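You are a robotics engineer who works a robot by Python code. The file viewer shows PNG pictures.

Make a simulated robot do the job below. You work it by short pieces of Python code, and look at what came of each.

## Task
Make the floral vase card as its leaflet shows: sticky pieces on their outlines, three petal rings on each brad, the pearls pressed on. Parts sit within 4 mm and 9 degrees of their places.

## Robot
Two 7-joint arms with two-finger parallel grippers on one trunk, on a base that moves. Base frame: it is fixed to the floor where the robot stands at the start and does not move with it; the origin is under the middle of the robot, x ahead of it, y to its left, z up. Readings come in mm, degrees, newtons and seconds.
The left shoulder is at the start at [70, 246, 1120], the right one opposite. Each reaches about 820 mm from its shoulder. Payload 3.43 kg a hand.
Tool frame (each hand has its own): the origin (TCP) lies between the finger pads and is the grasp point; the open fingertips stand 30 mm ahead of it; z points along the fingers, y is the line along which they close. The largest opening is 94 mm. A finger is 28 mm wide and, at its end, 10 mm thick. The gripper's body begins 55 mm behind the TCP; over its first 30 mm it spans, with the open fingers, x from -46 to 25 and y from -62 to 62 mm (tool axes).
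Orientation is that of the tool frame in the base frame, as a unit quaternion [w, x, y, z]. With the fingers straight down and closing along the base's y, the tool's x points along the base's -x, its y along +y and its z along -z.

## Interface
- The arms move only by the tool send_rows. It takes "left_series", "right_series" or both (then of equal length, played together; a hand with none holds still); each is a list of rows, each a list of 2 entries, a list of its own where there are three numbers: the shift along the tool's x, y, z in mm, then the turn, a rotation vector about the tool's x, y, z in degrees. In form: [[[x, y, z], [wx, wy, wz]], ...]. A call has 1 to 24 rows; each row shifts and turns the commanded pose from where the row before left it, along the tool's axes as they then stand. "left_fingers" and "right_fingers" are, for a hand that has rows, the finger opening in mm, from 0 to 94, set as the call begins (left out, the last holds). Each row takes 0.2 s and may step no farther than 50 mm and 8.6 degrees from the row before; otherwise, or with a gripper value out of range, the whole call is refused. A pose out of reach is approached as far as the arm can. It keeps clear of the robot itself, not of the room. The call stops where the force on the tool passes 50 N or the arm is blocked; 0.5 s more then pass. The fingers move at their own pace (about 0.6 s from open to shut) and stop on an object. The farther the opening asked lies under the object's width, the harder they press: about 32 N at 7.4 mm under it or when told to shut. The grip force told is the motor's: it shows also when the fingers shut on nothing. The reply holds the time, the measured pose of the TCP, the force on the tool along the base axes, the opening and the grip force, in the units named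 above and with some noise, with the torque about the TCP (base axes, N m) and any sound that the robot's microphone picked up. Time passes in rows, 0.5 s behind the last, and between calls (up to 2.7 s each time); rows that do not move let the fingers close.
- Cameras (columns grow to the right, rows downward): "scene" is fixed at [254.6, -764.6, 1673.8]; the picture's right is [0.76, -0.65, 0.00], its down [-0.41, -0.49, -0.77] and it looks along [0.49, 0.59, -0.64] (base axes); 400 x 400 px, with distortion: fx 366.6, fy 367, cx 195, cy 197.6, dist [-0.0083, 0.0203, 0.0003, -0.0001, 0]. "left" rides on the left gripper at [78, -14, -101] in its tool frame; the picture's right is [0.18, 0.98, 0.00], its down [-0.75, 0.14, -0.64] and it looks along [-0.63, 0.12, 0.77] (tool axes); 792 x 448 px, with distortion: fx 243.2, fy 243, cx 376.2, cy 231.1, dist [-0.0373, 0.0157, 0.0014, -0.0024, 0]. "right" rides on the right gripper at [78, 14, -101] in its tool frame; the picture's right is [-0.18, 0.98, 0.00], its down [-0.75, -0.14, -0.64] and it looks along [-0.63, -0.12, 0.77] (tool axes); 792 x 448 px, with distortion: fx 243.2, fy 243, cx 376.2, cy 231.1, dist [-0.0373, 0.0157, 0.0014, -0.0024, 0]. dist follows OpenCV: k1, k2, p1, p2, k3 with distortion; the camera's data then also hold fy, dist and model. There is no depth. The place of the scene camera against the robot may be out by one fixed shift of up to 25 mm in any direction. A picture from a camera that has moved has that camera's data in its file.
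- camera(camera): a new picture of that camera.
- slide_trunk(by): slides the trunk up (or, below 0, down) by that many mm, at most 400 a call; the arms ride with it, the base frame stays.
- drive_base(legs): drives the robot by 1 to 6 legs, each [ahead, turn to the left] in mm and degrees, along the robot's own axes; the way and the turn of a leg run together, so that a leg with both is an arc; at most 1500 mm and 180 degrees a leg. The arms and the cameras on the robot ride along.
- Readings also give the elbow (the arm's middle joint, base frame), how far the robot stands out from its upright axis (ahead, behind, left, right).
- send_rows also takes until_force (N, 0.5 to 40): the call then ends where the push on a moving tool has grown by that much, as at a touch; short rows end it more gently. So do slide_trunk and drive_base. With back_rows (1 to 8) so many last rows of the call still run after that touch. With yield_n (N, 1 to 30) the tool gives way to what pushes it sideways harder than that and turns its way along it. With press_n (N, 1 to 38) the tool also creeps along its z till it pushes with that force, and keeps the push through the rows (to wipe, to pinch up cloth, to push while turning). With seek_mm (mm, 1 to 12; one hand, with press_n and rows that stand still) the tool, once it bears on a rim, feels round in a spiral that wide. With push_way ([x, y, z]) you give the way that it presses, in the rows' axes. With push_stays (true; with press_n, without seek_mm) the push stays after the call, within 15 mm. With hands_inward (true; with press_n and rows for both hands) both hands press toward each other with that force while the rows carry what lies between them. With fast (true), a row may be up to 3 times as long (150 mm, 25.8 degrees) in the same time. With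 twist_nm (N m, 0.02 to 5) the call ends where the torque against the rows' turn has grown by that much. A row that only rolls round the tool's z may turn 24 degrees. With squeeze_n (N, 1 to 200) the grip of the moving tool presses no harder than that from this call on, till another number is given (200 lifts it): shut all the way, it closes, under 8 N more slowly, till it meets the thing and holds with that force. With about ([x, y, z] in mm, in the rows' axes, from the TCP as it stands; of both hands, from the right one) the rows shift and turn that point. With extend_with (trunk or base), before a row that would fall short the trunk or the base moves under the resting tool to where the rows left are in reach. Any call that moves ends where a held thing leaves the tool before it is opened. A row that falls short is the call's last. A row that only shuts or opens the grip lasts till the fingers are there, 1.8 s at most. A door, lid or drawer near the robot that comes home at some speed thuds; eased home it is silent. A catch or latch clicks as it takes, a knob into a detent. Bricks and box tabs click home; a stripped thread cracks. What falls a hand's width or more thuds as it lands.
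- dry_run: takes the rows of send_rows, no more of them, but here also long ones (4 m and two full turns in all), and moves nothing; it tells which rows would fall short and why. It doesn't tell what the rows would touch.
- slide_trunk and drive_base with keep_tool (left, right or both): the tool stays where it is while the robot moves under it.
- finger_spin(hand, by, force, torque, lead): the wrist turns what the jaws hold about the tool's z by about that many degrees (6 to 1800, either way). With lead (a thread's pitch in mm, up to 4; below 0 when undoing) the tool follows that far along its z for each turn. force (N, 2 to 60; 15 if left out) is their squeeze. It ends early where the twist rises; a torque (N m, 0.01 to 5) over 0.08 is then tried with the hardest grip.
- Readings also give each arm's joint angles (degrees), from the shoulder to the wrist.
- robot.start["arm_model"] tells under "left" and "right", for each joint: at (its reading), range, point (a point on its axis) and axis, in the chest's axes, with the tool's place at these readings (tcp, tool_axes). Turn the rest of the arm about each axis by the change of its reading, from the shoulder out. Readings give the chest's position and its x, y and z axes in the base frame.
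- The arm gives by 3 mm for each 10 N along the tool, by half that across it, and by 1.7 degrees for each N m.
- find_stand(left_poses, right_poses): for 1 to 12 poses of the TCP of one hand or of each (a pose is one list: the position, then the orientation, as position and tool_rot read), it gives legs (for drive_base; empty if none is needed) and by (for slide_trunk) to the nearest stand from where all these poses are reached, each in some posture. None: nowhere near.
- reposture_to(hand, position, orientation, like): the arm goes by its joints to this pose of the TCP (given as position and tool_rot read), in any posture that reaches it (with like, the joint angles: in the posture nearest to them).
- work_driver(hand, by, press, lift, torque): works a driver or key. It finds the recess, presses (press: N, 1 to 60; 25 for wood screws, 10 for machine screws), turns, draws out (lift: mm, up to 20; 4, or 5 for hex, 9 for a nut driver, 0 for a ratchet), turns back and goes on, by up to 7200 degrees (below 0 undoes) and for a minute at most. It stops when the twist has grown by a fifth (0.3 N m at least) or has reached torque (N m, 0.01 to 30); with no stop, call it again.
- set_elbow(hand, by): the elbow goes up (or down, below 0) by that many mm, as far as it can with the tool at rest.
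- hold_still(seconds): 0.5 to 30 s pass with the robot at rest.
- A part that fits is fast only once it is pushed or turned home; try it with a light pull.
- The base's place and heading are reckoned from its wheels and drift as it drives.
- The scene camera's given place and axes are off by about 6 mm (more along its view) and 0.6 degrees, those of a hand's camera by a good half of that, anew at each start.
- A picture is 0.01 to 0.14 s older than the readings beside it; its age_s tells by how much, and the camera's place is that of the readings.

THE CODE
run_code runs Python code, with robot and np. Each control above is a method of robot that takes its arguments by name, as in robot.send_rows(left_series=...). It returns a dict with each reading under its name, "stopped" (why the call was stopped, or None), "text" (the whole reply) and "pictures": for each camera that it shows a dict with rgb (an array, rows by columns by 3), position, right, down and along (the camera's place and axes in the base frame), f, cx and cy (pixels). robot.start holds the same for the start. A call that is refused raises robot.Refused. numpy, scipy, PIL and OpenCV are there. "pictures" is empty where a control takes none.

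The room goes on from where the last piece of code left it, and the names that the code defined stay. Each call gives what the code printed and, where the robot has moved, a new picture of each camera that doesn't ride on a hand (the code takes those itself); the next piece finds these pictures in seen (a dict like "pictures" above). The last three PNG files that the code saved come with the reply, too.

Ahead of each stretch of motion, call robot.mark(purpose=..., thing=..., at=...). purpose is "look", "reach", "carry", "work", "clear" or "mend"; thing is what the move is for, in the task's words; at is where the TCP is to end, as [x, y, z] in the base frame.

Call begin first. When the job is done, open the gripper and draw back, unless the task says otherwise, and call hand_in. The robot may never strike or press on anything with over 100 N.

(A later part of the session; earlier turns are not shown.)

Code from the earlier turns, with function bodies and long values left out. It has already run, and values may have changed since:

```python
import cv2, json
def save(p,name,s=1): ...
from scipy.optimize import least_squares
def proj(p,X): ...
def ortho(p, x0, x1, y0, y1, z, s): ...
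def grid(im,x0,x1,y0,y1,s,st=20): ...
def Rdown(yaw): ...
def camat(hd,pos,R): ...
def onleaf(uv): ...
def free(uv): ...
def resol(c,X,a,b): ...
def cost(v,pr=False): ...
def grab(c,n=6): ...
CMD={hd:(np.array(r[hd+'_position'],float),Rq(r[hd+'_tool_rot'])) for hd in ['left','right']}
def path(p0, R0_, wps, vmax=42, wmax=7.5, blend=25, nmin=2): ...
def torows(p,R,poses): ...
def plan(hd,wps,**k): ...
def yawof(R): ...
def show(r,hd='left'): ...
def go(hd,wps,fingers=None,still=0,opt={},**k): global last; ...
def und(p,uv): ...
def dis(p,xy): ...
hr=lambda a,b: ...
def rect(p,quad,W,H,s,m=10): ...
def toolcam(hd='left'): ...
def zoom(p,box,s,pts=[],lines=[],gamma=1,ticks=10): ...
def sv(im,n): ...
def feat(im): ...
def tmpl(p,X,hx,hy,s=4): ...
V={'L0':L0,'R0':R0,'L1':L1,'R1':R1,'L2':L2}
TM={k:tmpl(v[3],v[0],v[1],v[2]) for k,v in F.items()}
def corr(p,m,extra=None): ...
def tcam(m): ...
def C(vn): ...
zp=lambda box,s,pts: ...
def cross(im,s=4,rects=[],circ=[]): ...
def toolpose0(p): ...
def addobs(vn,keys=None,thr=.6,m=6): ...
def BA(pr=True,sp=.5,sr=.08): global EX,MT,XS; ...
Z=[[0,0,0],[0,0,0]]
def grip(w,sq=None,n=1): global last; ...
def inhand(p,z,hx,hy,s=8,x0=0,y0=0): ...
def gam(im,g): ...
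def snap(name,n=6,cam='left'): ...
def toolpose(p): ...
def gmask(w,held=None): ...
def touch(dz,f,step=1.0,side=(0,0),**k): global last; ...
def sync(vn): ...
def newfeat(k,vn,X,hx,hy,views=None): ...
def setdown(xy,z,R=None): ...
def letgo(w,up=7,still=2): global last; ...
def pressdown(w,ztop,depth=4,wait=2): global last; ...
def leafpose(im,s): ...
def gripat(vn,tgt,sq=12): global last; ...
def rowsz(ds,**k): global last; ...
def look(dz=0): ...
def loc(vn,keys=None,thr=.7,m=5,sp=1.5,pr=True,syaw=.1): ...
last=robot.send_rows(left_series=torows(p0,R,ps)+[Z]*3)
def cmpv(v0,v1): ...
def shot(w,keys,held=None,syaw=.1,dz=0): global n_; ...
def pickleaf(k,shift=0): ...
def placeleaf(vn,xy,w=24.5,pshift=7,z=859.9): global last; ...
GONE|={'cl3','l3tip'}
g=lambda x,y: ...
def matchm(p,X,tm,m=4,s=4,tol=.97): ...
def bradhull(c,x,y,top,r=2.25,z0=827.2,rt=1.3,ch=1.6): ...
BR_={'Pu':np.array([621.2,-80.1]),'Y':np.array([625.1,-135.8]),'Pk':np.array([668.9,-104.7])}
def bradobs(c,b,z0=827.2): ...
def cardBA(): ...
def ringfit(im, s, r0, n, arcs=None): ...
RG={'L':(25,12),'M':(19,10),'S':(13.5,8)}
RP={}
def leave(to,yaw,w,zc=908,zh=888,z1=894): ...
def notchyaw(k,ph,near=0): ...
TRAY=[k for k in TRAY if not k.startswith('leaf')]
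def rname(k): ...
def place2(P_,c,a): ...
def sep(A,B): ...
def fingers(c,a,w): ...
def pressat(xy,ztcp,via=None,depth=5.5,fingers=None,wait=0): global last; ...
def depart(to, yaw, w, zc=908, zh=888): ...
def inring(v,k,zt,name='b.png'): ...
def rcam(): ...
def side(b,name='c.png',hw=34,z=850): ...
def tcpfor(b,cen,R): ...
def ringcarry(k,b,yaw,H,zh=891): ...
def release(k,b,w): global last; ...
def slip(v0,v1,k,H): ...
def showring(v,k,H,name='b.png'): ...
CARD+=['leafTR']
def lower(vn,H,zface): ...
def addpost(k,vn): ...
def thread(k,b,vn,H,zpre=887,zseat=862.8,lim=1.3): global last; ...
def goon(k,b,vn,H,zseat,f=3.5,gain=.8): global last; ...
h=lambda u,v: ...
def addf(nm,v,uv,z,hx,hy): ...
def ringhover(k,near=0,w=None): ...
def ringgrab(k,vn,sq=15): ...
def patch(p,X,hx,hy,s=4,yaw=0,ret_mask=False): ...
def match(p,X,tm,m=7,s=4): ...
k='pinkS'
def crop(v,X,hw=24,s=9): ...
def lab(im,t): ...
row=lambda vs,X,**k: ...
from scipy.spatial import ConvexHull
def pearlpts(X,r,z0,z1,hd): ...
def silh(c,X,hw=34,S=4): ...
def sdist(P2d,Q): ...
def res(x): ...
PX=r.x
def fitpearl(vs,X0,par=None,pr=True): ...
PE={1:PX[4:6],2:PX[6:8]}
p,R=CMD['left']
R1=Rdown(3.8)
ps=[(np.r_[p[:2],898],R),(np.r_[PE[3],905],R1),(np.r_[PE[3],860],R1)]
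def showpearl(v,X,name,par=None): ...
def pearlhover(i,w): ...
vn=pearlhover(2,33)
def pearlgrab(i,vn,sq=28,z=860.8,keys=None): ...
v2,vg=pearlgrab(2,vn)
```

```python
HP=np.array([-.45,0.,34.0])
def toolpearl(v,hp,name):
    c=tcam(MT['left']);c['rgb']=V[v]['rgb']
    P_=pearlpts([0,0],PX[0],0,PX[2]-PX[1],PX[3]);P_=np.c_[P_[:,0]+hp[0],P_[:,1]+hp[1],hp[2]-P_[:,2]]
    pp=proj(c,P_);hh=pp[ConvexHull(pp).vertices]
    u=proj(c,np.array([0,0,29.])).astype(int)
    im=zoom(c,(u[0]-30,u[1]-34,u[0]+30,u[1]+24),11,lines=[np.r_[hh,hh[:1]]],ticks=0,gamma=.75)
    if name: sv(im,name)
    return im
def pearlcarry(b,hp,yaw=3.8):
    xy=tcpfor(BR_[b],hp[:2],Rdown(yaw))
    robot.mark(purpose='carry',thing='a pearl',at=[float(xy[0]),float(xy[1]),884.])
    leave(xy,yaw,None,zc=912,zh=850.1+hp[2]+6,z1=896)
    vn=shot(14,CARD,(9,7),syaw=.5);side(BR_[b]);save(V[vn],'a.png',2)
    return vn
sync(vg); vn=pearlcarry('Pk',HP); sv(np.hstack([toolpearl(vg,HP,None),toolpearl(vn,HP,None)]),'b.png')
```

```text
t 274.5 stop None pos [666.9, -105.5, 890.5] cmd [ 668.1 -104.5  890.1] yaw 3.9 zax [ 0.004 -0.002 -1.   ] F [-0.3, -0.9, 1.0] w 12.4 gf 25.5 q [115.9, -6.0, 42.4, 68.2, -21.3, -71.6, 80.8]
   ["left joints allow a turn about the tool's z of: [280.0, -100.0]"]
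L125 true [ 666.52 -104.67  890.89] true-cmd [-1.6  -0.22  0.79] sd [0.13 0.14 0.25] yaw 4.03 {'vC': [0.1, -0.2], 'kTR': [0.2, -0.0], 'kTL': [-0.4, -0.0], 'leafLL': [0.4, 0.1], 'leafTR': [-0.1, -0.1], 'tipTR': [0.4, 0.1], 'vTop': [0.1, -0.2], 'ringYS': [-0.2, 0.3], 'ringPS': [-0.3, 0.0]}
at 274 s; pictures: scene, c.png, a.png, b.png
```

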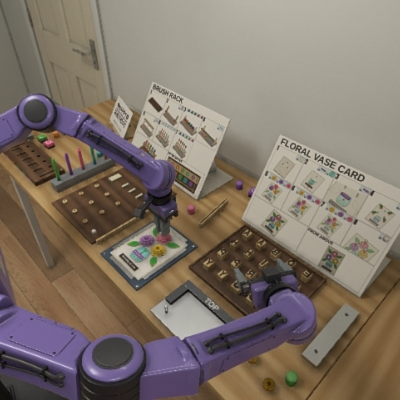

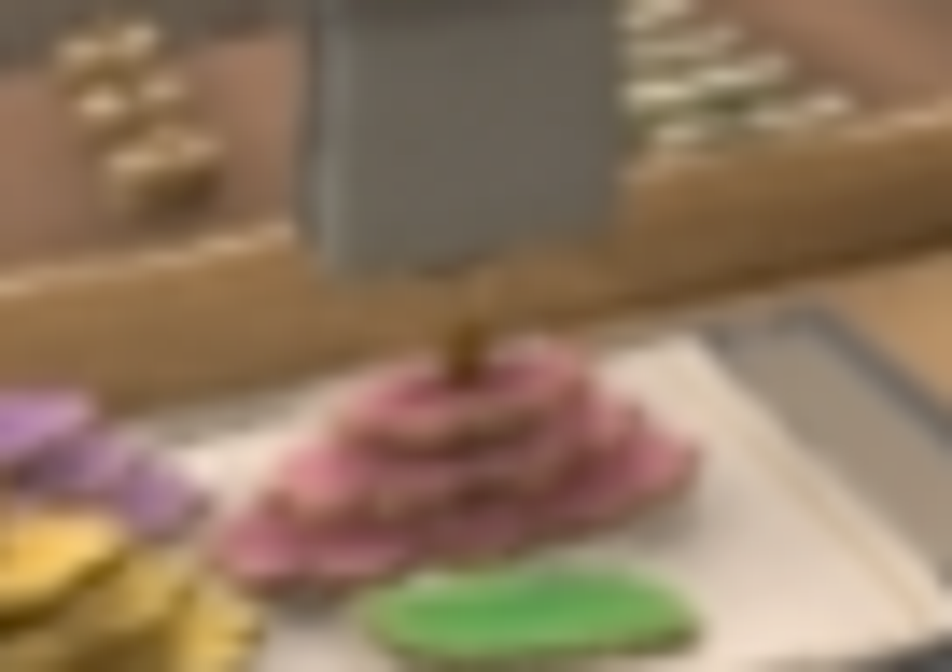

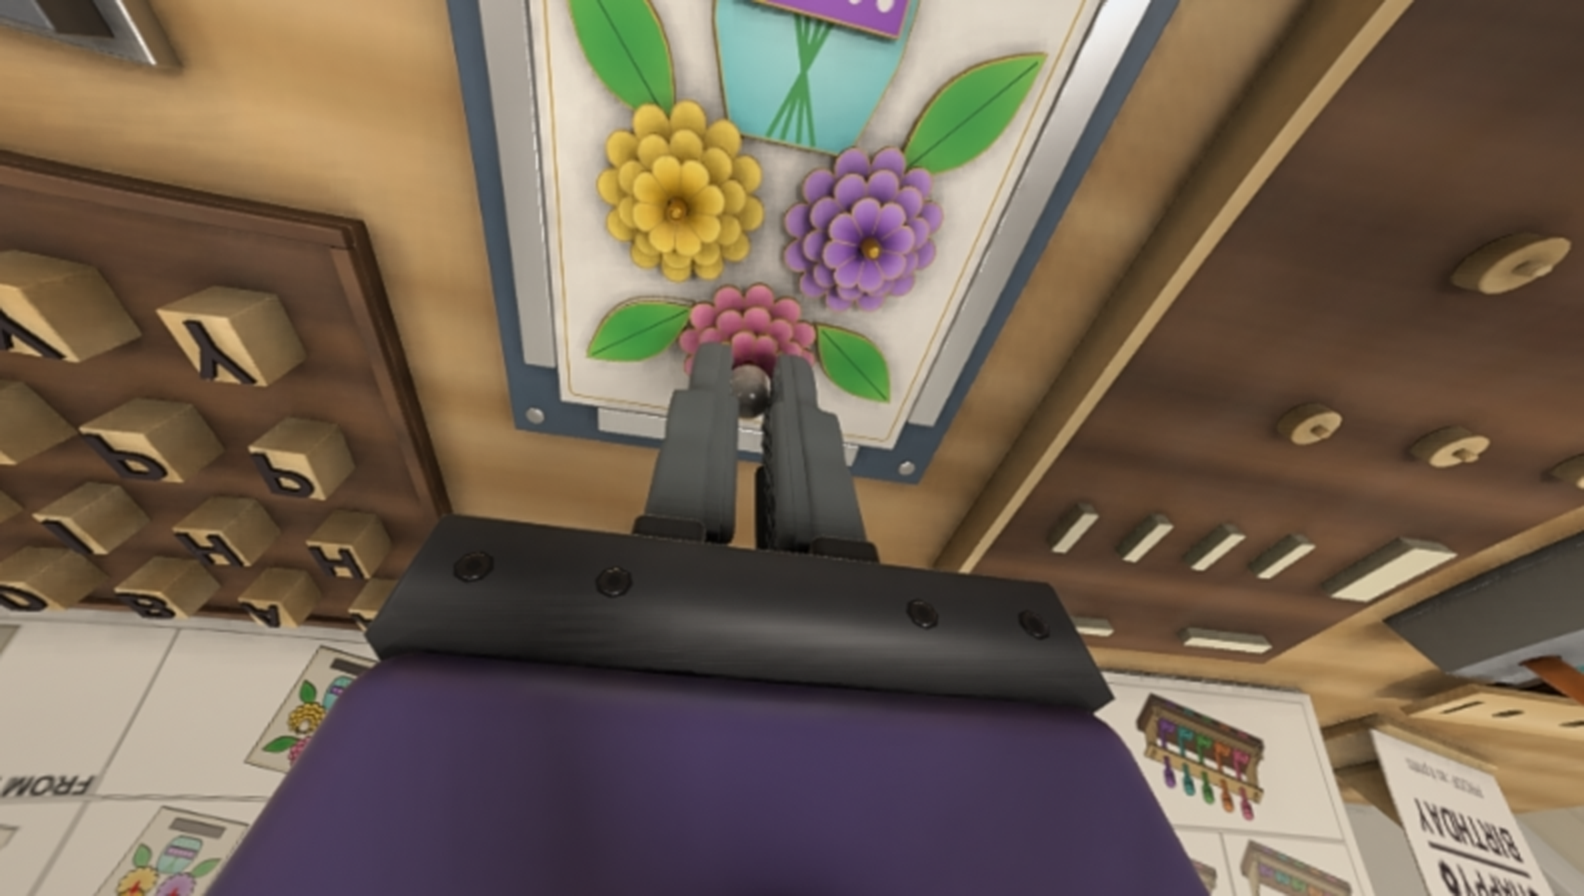

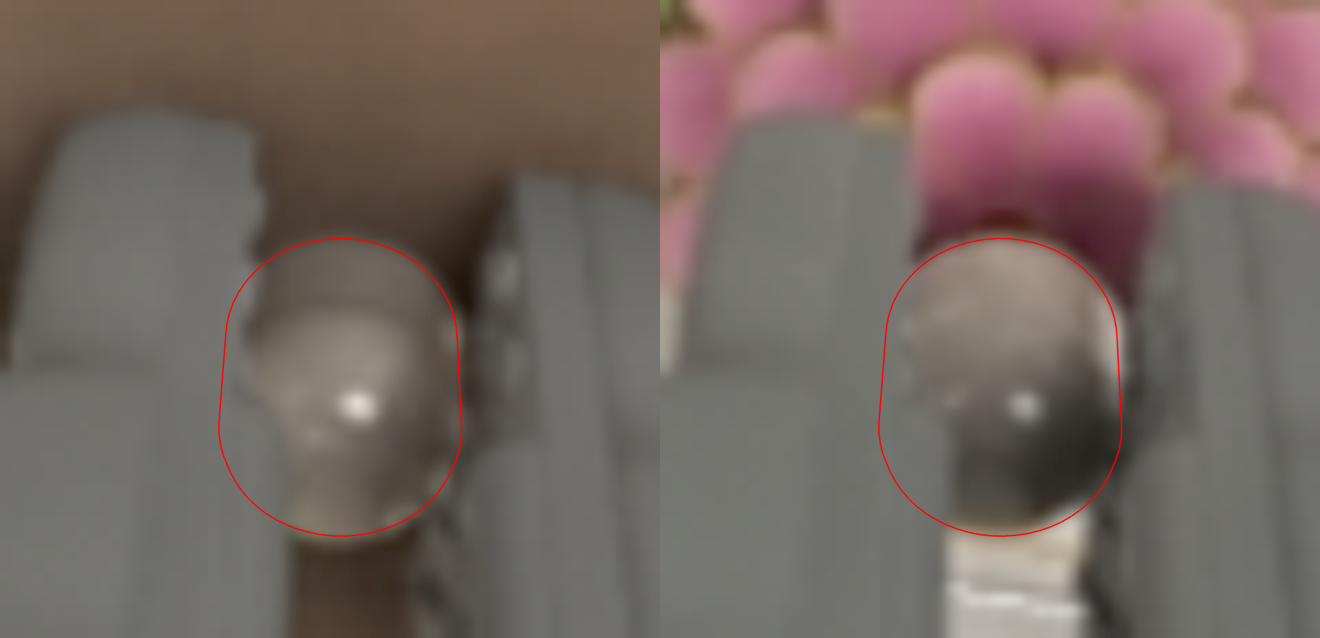

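```python
def pstate(b,hp,name='b.png'):
    vn=shot(14,CARD,(9,7),syaw=.5);c=C(vn);P_=c['t']+c['R']@hp
    print('pearl-brad',(P_[:2]-BR_[b]).round(2),'base z %.2f'%P_[2]);toolpearl(vn,hp,name);side(BR_[b],z=846);return vn
def pearlset(b,vn,hp,lim=1.0,f=3):
    global last
    c=sync(vn);R=CMD['left'][1];tg=lambda c:BR_[b]-(c['R']@hp)[:2]
    xy=tg(c);e=xy-c['t'][:2];print('miss',e.round(2));zpre=850.1+hp[2]+2.6
    if np.linalg.norm(e)>lim or c['t'][2]-zpre>3:
        go('left',[(np.r_[xy,zpre],None)],nmin=2)
        vn=shot(14,CARD,(9,7),syaw=.5);c=sync(vn);xy=tg(c);e=xy-c['t'][:2];print('miss',e.round(2))
    p=CMD['left'][0];assert np.linalg.norm(e)<1.6
    xy=p[:2]+.8*e
    zs=list(np.arange(p[2]-1.2,842.2+hp[2]-.6,-1.2))
    ps=([(np.r_[xy,p[2]-.2],R)] if np.linalg.norm(e)>.3 else [])+[(np.r_[xy,z],R) for z in zs]
    last=robot.send_rows(left_series=torows(p,R,ps),until_force=f);CMD['left']=ps[-1]
    if last['stopped']: CMD['left']=(np.r_[xy,last['left_position'][2]],R)
    show(last)
    return pstate(b,hp)
vn=pearlset('Pk',vn,HP)
```

```text
miss [1.54 0.23]
t 275.2 stop None pos [668.3, -103.7, 886.3] cmd [ 668.1 -104.4  886.7] yaw 3.9 zax [ 0.004 -0.002 -1.   ] F [-0.8, -0.6, -0.1] w 12.4 gf 26.4 q [115.3, -6.1, 42.1, 67.9, -21.5, -71.2, 80.5]
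   ["left joints allow a turn about the tool's z of: [280.0, -100.0]"]
L126 true [ 668.1  -104.15  886.25] true-cmd [ 0.04  0.3  -0.45] sd [0.14 0.14 0.3 ] yaw 4.08 {'kTR': [0.2, -0.1], 'kTL': [-0.3, 0.1], 'leafTR': [-0.4, 0.1], 'tipTR': [0.4, 0.1], 'vTop': [0.3, -0.3], 'ringYS': [-0.1, 0.1], 'ringPS': [-0.1, -0.0]}
miss [-0.07 -0.28]
t 277.7 stop stopped in row 8 (left hand): the force on the tool changed by as much as was asked; the commanded pose now lies on the row's line, as far along as the tool got pos [668.2, -104.9, 876.8] cmd [ 668.  -104.4  876.8] yaw 3.9 zax [ 0.004 -0.002 -1.   ] F [-1.1, 0.7, -0.3] w 12.4 gf 26.3 q [113.6, -5.9, 42.8, 67.3, -23.5, -71.0, 81.2]
   ["left joints allow a turn about the tool's z of: [280.0, -100.0]", "stopped in row 8 (left hand): the force on the tool changed by as much as was asked; the commanded pose now lies on the row's line, as far along as the tool got"]
L127 true [ 667.94 -104.65  877.24] true-cmd [-0.11 -0.28  0.44] sd [0.13 0.13 0.28] yaw 4.06 {'kTR': [0.2, -0.2], 'kTL': [-0.2, 0.1], 'leafTR': [-0.4, 0.1], 'tipTR': [0.5, 0.1], 'vTop': [0.2, -0.3], 'ringYS': [-0.2, 0.3], 'ringPS': [-0.1, -0.1]}
pearl-brad [-0.09 -0.22] base z 843.25
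at 278 s; pictures: scene, b.png, c.png
```

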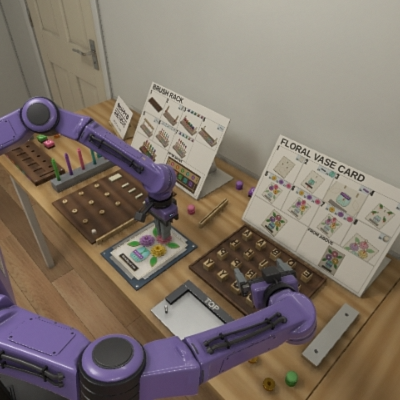

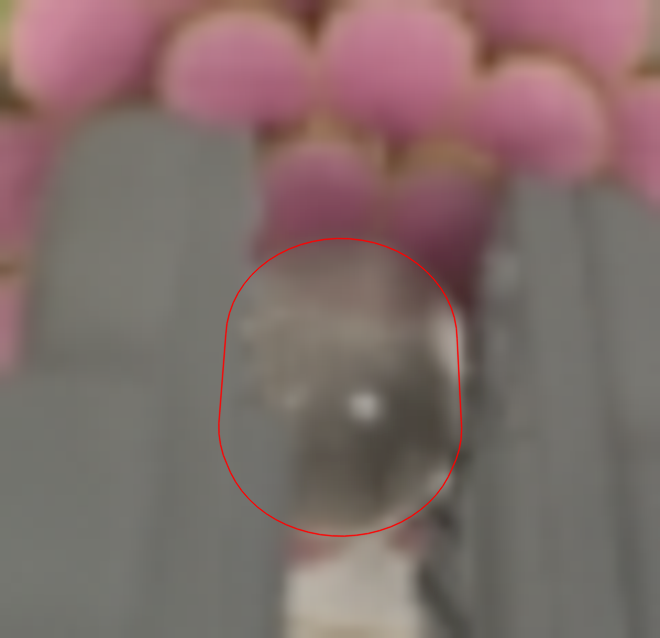

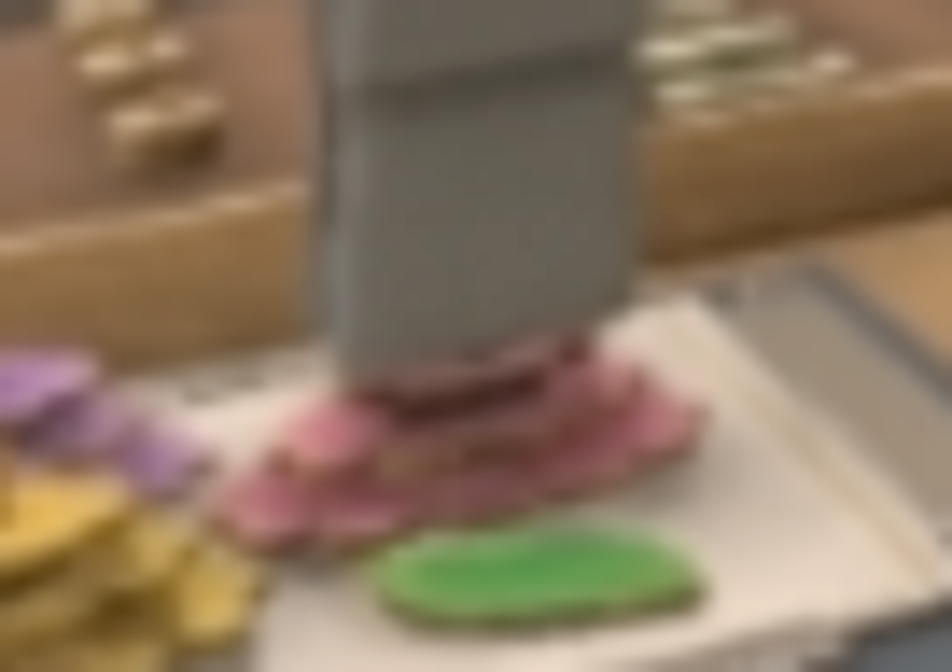

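```python
c=sync(vn)
robot.mark(purpose='work',thing='press the pearl on',at=[float(x) for x in c['t']-[0,0,1]])
last=robot.send_rows(left_series=[Z]*5,press_n=18);print(last['text'])
CMD['left']=(np.array([CMD['left'][0][0],CMD['left'][0][1],last['left_position'][2]]),CMD['left'][1])
vn=pstate('Pk',HP)
```

```text
t: 279.2
left_position: [668.3, -103.9, 875.3]
left_tool_rot: [0.004, -0.033, 0.999, -0.001]
left_force: [-1.4, 1.0, 16.6]
left_mean force: [-1.36, 0.24, 12.91]
left_torque: [0.04, 0.03, -0.01]
left_gripper_width: 12.5
left_finger_force: 25.7
left_joint angles: [113.2, -6.0, 42.5, 66.9, -23.7, -70.4, 80.8]
left_elbow: [489.8, 140.0, 1212.3]
right_position: [700.3, -457.1, 977.0]
right_tool_rot: [0.47, -0.46, 0.715, 0.236]
right_force: [-0.2, 0.1, 0.4]
right_mean force: [0.06, -0.16, 0.01]
right_torque: [0.02, 0.02, 0.0]
right_gripper_width: 94.0
right_finger_force: 0.1
right_joint angles: [98.0, 58.4, 64.8, 58.4, 12.2, -78.3, -77.2]
right_elbow: [300.4, -515.0, 1129.0]
left joints allow a turn about the tool's z of: [280.0, -110.0]
trunk travel left (down, up): [-699.0, 141.0]
robot x, y, heading: [123.7, -7.3, -7.8]
stands out: [699.0, 272.0, 309.0, 574.0]
chest position: [121.2, -7.8, 1118.7]
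chest axes: [[0.9906, -0.1365, 0.002], [0.1365, 0.9906, 0.0001], [-0.002, 0.0001, 1.0]]
heard: snap
L128 true [ 668.05 -104.56  875.49] true-cmd [0.11 0.09 0.19] sd [0.12 0.12 0.27] yaw 4.07 {'kTR': [0.1, -0.0], 'kTL': [-0.4, 0.1], 'leafTR': [-0.4, 0.1], 'tipTR': [0.4, 0.2], 'vTop': [0.3, -0.3], 'ringYS': [-0.0, 0.1], 'ringPS': [-0.1, -0.1]}
pearl-brad [ 0.13 -0.18] base z 841.49
at 279 s; pictures: scene, b.png, c.png
```

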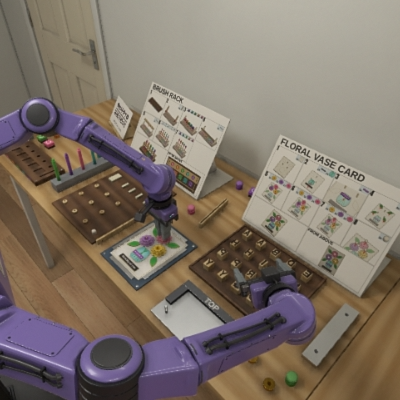

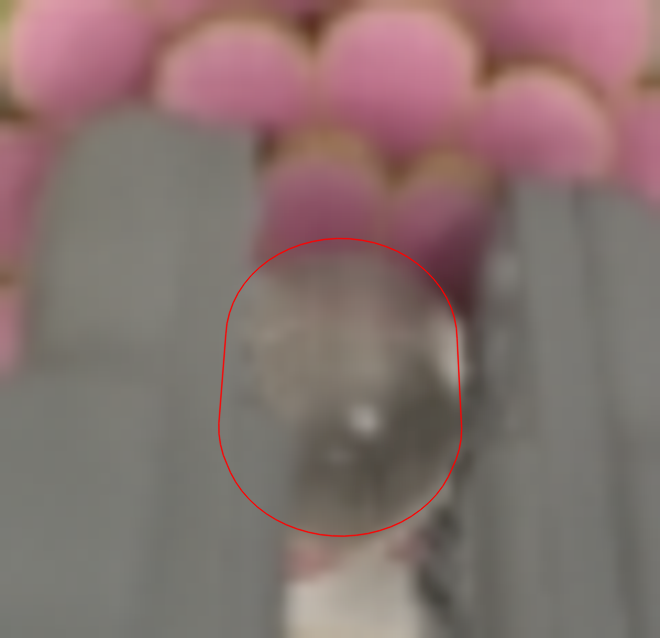

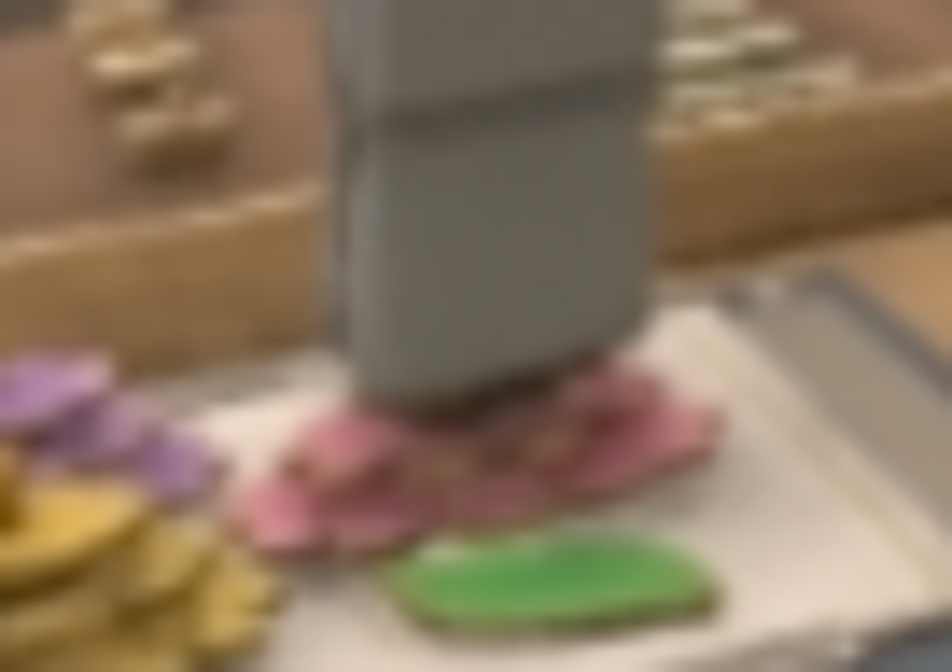

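```python
for i in range(4):
    r=robot.camera(camera='left');print({k_:r[k_] for k_ in r if k_ in('t','left_force','left_position','chest position')})
```

```text
{}
{}
{}
{}
at 279 s; pictures: none, as the robot has not moved
```

```python
last=robot.hold_still(seconds=.5);print({k_:last[k_] for k_ in last if k_.startswith('left') or k_ in('t','chest position')})
```

```text
{'t': 279.7, 'left_position': [668.3, -104.0, 875.3], 'left_tool_rot': [0.005, -0.033, 0.999, -0.001], 'left_force': [-0.9, 0.5, 17.1], 'left_mean force': [-1.01, 0.99, 16.71], 'left_torque': [0.0, 0.0, 0.0], 'left_gripper_width': 12.5, 'left_finger_force': 25.5, 'left_joint angles': [113.2, -6.1, 42.5, 66.9, -23.7, -70.5, 80.8], 'left_elbow': [489.8, 140.0, 1212.3], 'chest position': [121.3, -7.7, 1118.7]}
at 280 s; pictures: scene
```

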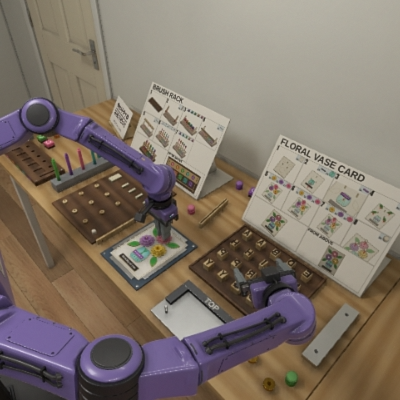

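```python
robot.mark(purpose='clear',thing='the pearl',at=[668.,-104.5,898.])
p,R=CMD['left'];rowsz([-3.3,-3.0]);print(last['chest position']);CMD['left']=(np.r_[p[:2],last['left_position'][2]],R)
vn=pstate('Pk',HP);print(V[vn]['rd'][0])
```

```text
t 280.4 stop None pos [668.3, -104.0, 875.5] cmd [ 667.9 -104.6  881.6] yaw 3.8 zax [ 0.006  0.    -1.   ] F [-1.0, 0.7, 5.2] w 12.5 gf 26.0 q [113.5, -6.1, 42.5, 67.1, -23.4, -70.6, 80.8]
   ["left joints allow a turn about the tool's z of: [280.0, -100.0]"]
[123.6, -8.1, 1118.8]
L129 true [ 668.06 -104.58  875.51] true-cmd [0.12 0.07 0.01] sd [0.12 0.12 0.27] yaw 4.06 {'kTR': [0.1, -0.0], 'kTL': [-0.4, 0.1], 'leafTR': [-0.5, 0.1], 'tipTR': [0.4, 0.2], 'vTop': [0.3, -0.3], 'ringYS': [-0.1, 0.2], 'ringPS': [-0.1, -0.2]}
pearl-brad [ 0.09 -0.13] base z 841.51
[ 668.3 -104.   875.5]
at 280 s; pictures: scene, b.png, c.png
```

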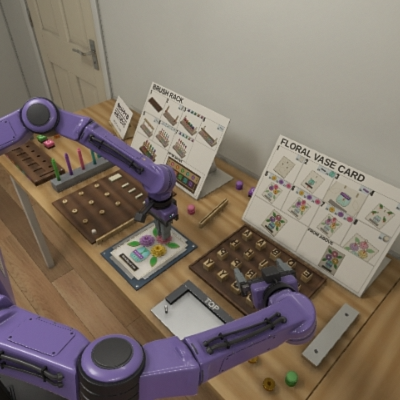

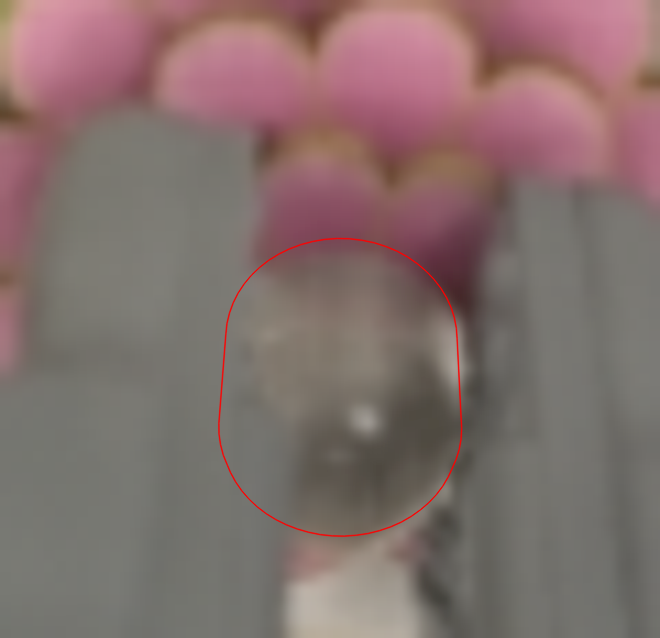

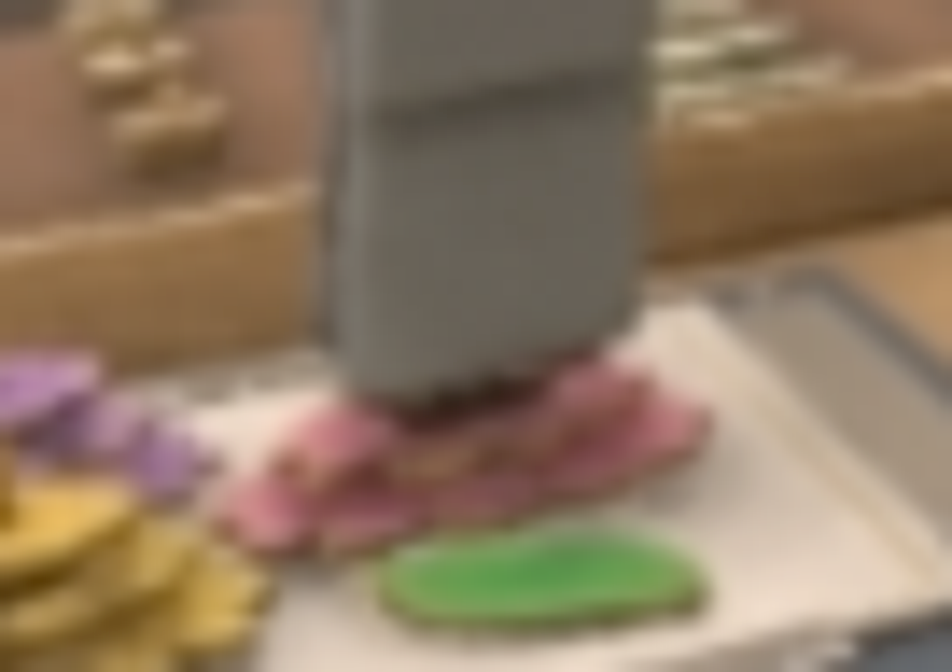

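```python
p,R=CMD['left'];rowsz([-2.4,-2.0]);print(last['chest position']);CMD['left']=(np.r_[p[:2],last['left_position'][2]],R)
vprev=vn;vn=pstate('Pk',HP);print(V[vn]['rd'][0],V[vn]['position'],V[vprev]['position'])
a=V[vprev]['rgb'].astype(float);b_=V[vn]['rgb'].astype(float)
sv(cv2.resize(np.clip(128+3*(b_-a),0,255).astype(np.uint8),None,fx=2,fy=2),'a.png')
```

```text
t 281.1 stop None pos [668.8, -104.7, 877.5] cmd [ 667.9 -104.6  879.9] yaw 4.0 zax [ 0.  0. -1.] F [-2.4, 1.7, -1.3] w 12.5 gf 25.4 q [113.6, -6.2, 42.5, 67.0, -22.9, -71.1, 80.8]
   ["left joints allow a turn about the tool's z of: [280.0, -100.0]"]
[124.4, -9.1, 1117.9]
L130 true [ 667.76 -104.41  876.59] true-cmd [-0.18  0.24 -0.91] sd [0.13 0.13 0.28] yaw 4.10 {'kTR': [0.0, 0.2], 'kTL': [-0.5, 0.0], 'leafTR': [-0.4, 0.2], 'tipTR': [0.5, 0.2], 'vTop': [0.2, -0.1], 'ringYS': [0.2, -0.0], 'ringPS': [-0.3, -0.4]}
pearl-brad [-0.31  0.04] base z 842.59
[ 668.8 -104.7  877.5] [ 592.2 -124.4  977.9] [ 592.1 -123.3  975. ]
at 281 s; pictures: scene, b.png, c.png, a.png
```

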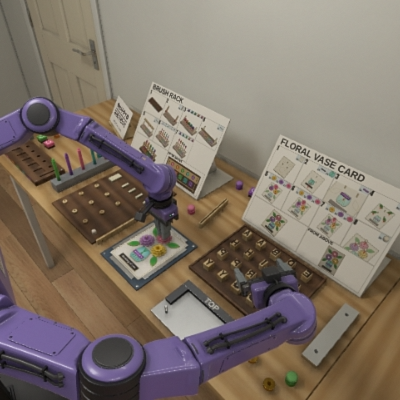

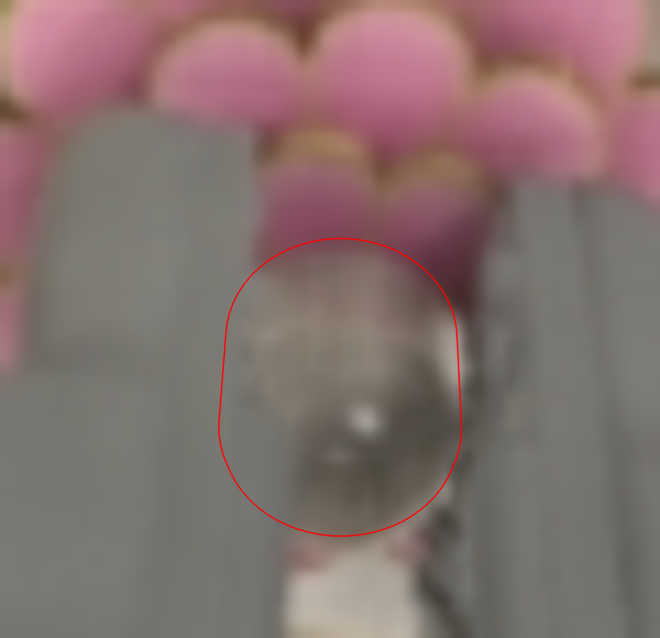

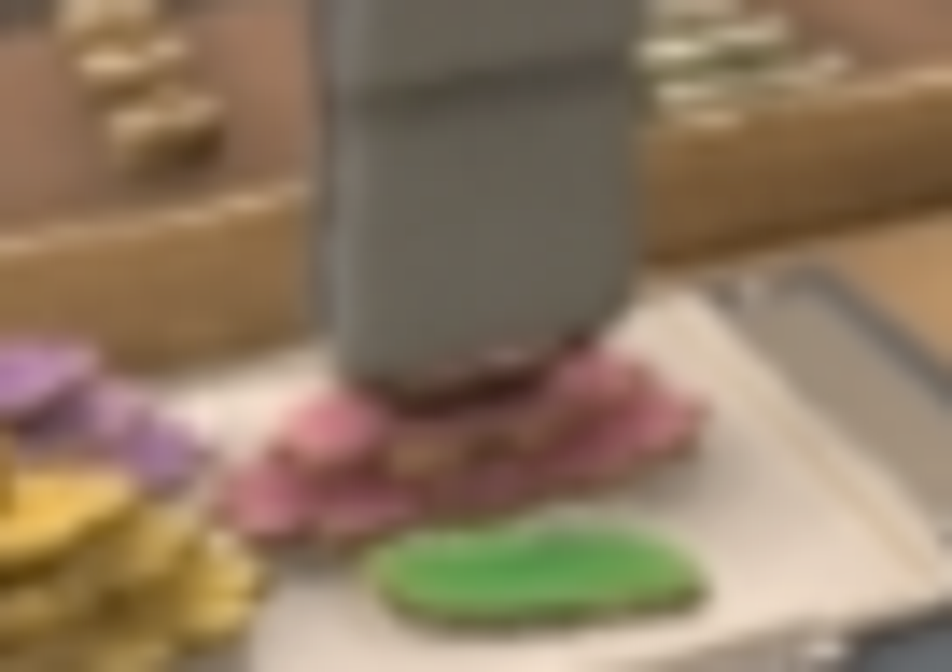

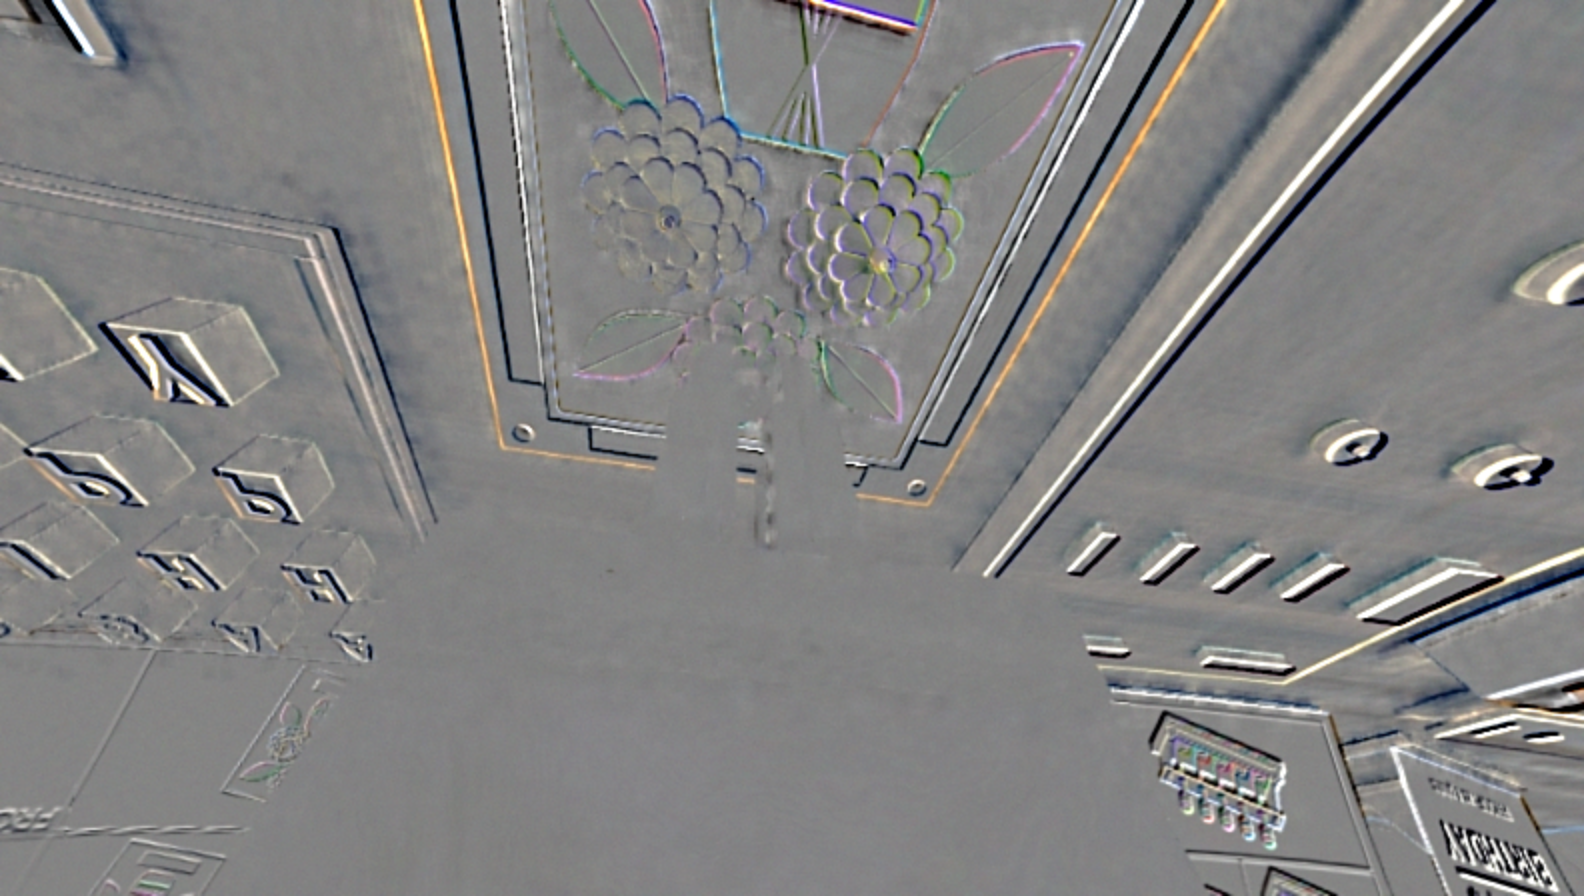

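```python
rowsz([1.8])
last=robot.send_rows(left_series=[Z],left_fingers=30,squeeze_n=200);show(last)
vn=shot(30,CARD,syaw=.5);c=sync(vn);save(V[vn],'a.png',2);side(BR_['Pk'],z=846)
for zb in (842.2,843.): 
    par=[PX[0],zb,zb+PX[2]-PX[1],PX[3]]
    print(zb,BR_['Pk'])
showpearl(vn,BR_['Pk'],'b.png',[PX[0],842.6,842.6+PX[2]-PX[1],PX[3]])
```

```text
t 281.5 stop None pos [668.6, -104.6, 877.0] cmd [ 667.9 -104.6  875.7] yaw 4.0 zax [ 0.002 -0.002 -1.   ] F [-1.9, -0.8, 0.5] w 12.5 gf 26.2 q [113.6, -6.1, 42.4, 67.2, -23.1, -70.7, 80.7]
   ["left joints allow a turn about the tool's z of: [280.0, -100.0]"]
t 282.1 stop None pos [669.5, -103.7, 877.1] cmd [ 667.9 -104.6  875.7] yaw 4.0 zax [ 0.002 -0.002 -1.   ] F [0.0, -0.9, -0.2] w 29.5 gf 0.0 q [113.5, -6.1, 42.4, 66.8, -23.0, -70.9, 80.6]
   ["left joints allow a turn about the tool's z of: [280.0, -100.0]"]
L131 true [ 669.65 -104.17  876.03] true-cmd [1.72 0.47 0.33] sd [0.12 0.14 0.32] yaw 4.10 {'kTR': [-0.0, -0.1], 'tipTR': [0.2, 0.0], 'vTop': [0.3, -0.2], 'ringYS': [-0.2, 0.2], 'ringPS': [-0.2, 0.1]}
842.2 [ 668.57159874 -104.42315699]
843.0 [ 668.57159874 -104.42315699]
at 282 s; pictures: scene, a.png, c.png, b.png
```

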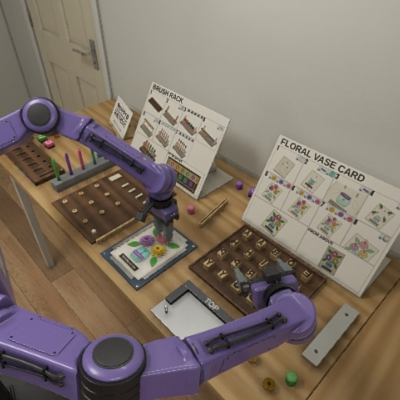

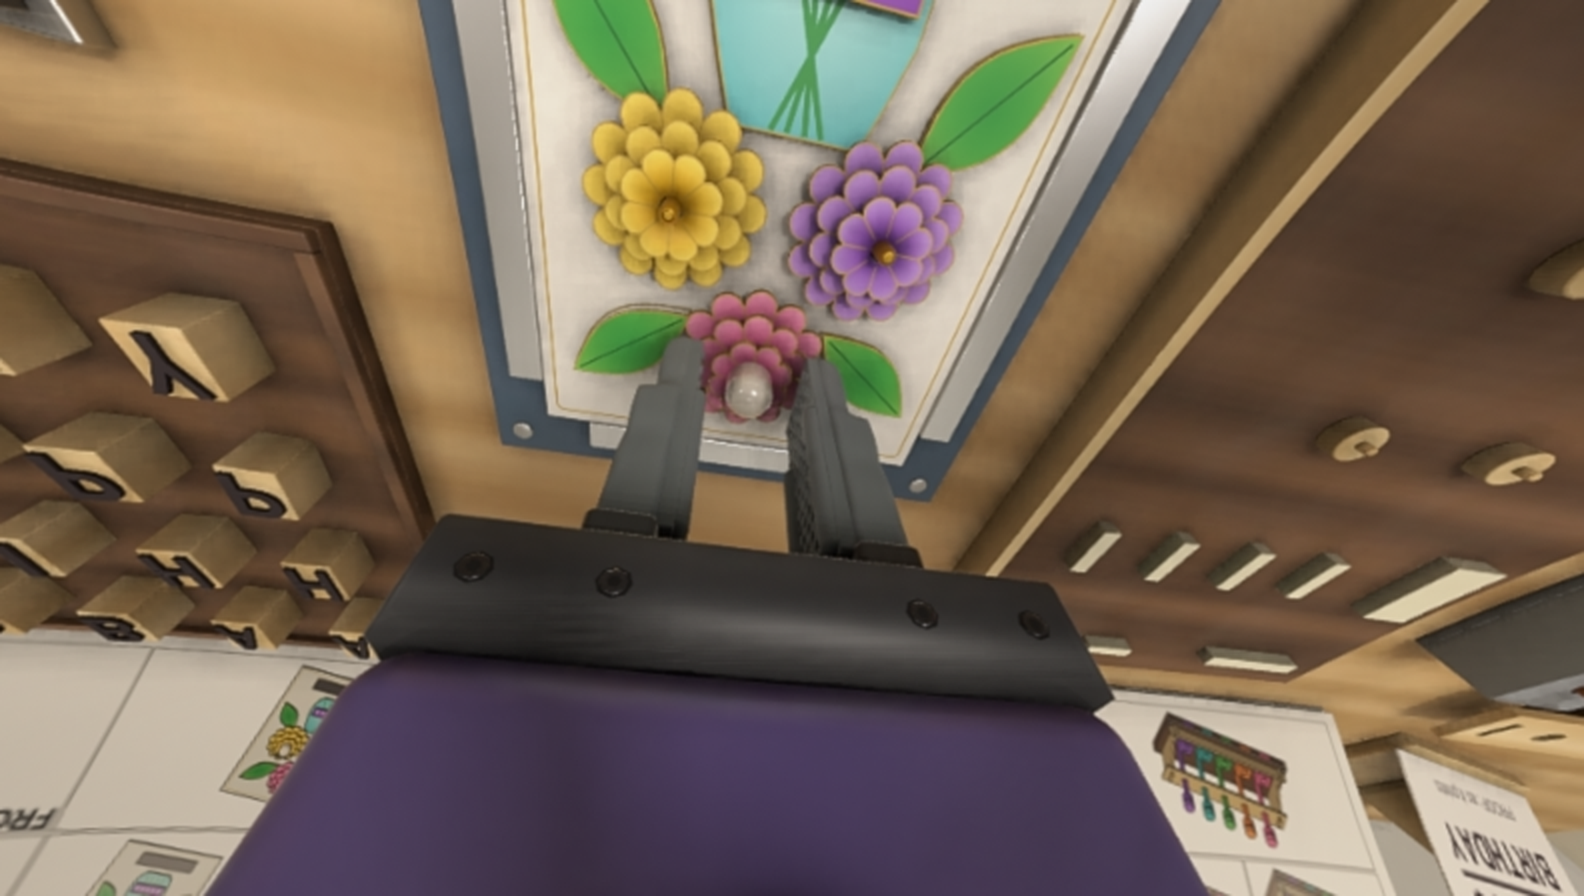

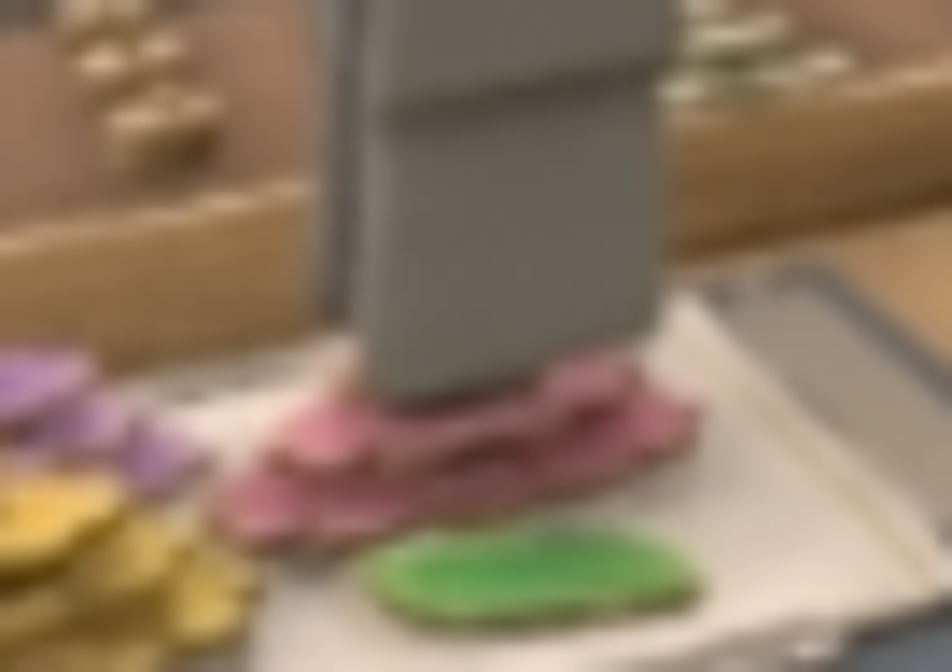

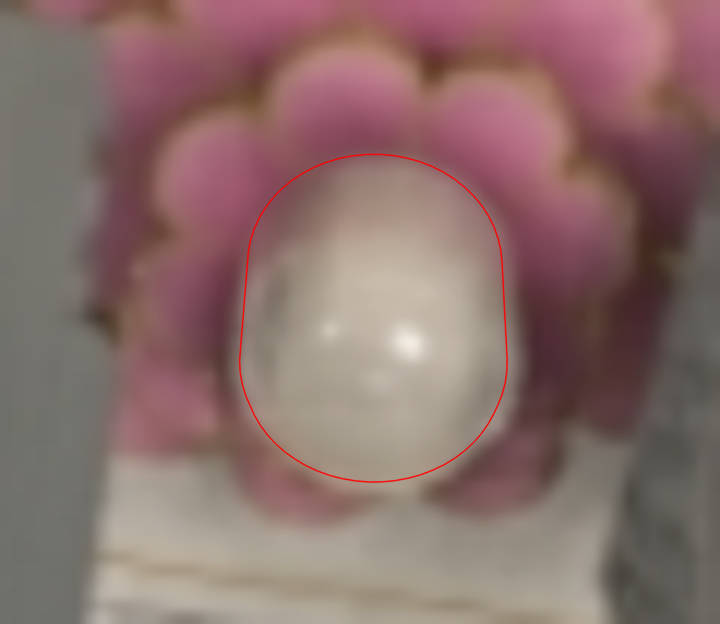

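```python
def spokes(c,b,z,r0,n,s=10):
    im=patch(c,np.r_[BR_[b],z],28,28,s,3.8);im=gam(im,.85).copy();cc=np.array([28*s-.5,28*s-.5])
    for j in range(n):
        a=np.radians((j+.5)*360/n if n!=8 else j*45)
        d=np.array([-np.sin(a),-np.cos(a)]);p0=cc+d*(r0-5)*s;p1=cc+d*(r0+.5)*s
        cv2.line(im,tuple((p0*8).astype(int)),tuple((p1*8).astype(int)),(0,255,255),1,cv2.LINE_AA,3)
    return im
c=C('L131')
sv(np.vstack([np.hstack([spokes(c,b,z+.4,r0,n,8) for z,(r0,n) in zip((832.2,837.2,842.2),(RG['L'],RG['M'],RG['S']))]) for b in ('Pk','Pu','Y')]),'a.png')
```

```text
at 282 s; pictures: a.png
```

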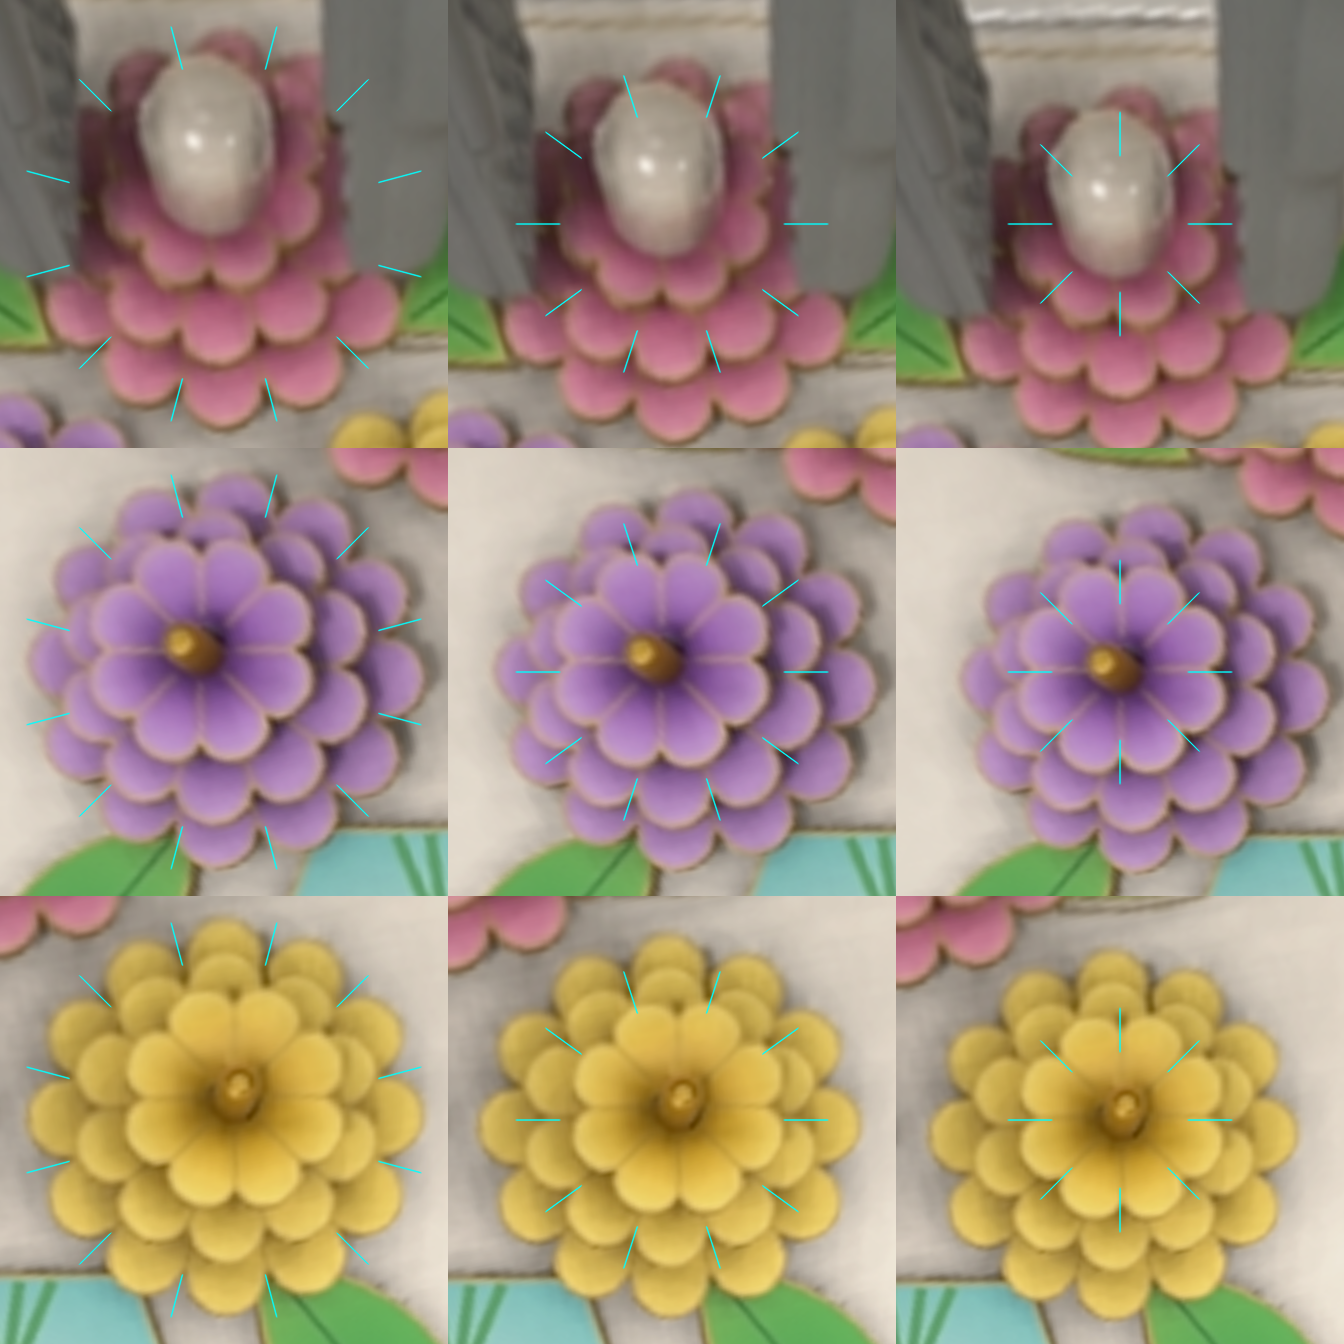

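```python
sync(vn); vn=pearlhover(1,30)
```

```text
t 284.4 stop None pos [513.9, 59.6, 879.4] cmd [514.2  60.1 880. ] yaw 4.0 zax [ 0.002 -0.002 -1.   ] F [0.4, -0.5, 0.4] w 29.5 gf 0.0 q [141.6, 15.5, 30.8, 126.8, -44.1, -43.4, 89.1]
   ["left joints allow a turn about the tool's z of: [290.0, -140.0]"]
L132 true [514.73  59.09 879.36] true-cmd [ 0.57 -1.02 -0.64] sd [0.43 0.61 0.59] yaw 3.92 {'ppinkL': [-0.1, 0.0], 'ppinkM': [-0.0, -0.0], 'pyelS': [0.1, -0.0]}
['L132'] [514.09  60.11] res 0.11
at 284 s; pictures: scene, a.png, b.png
```

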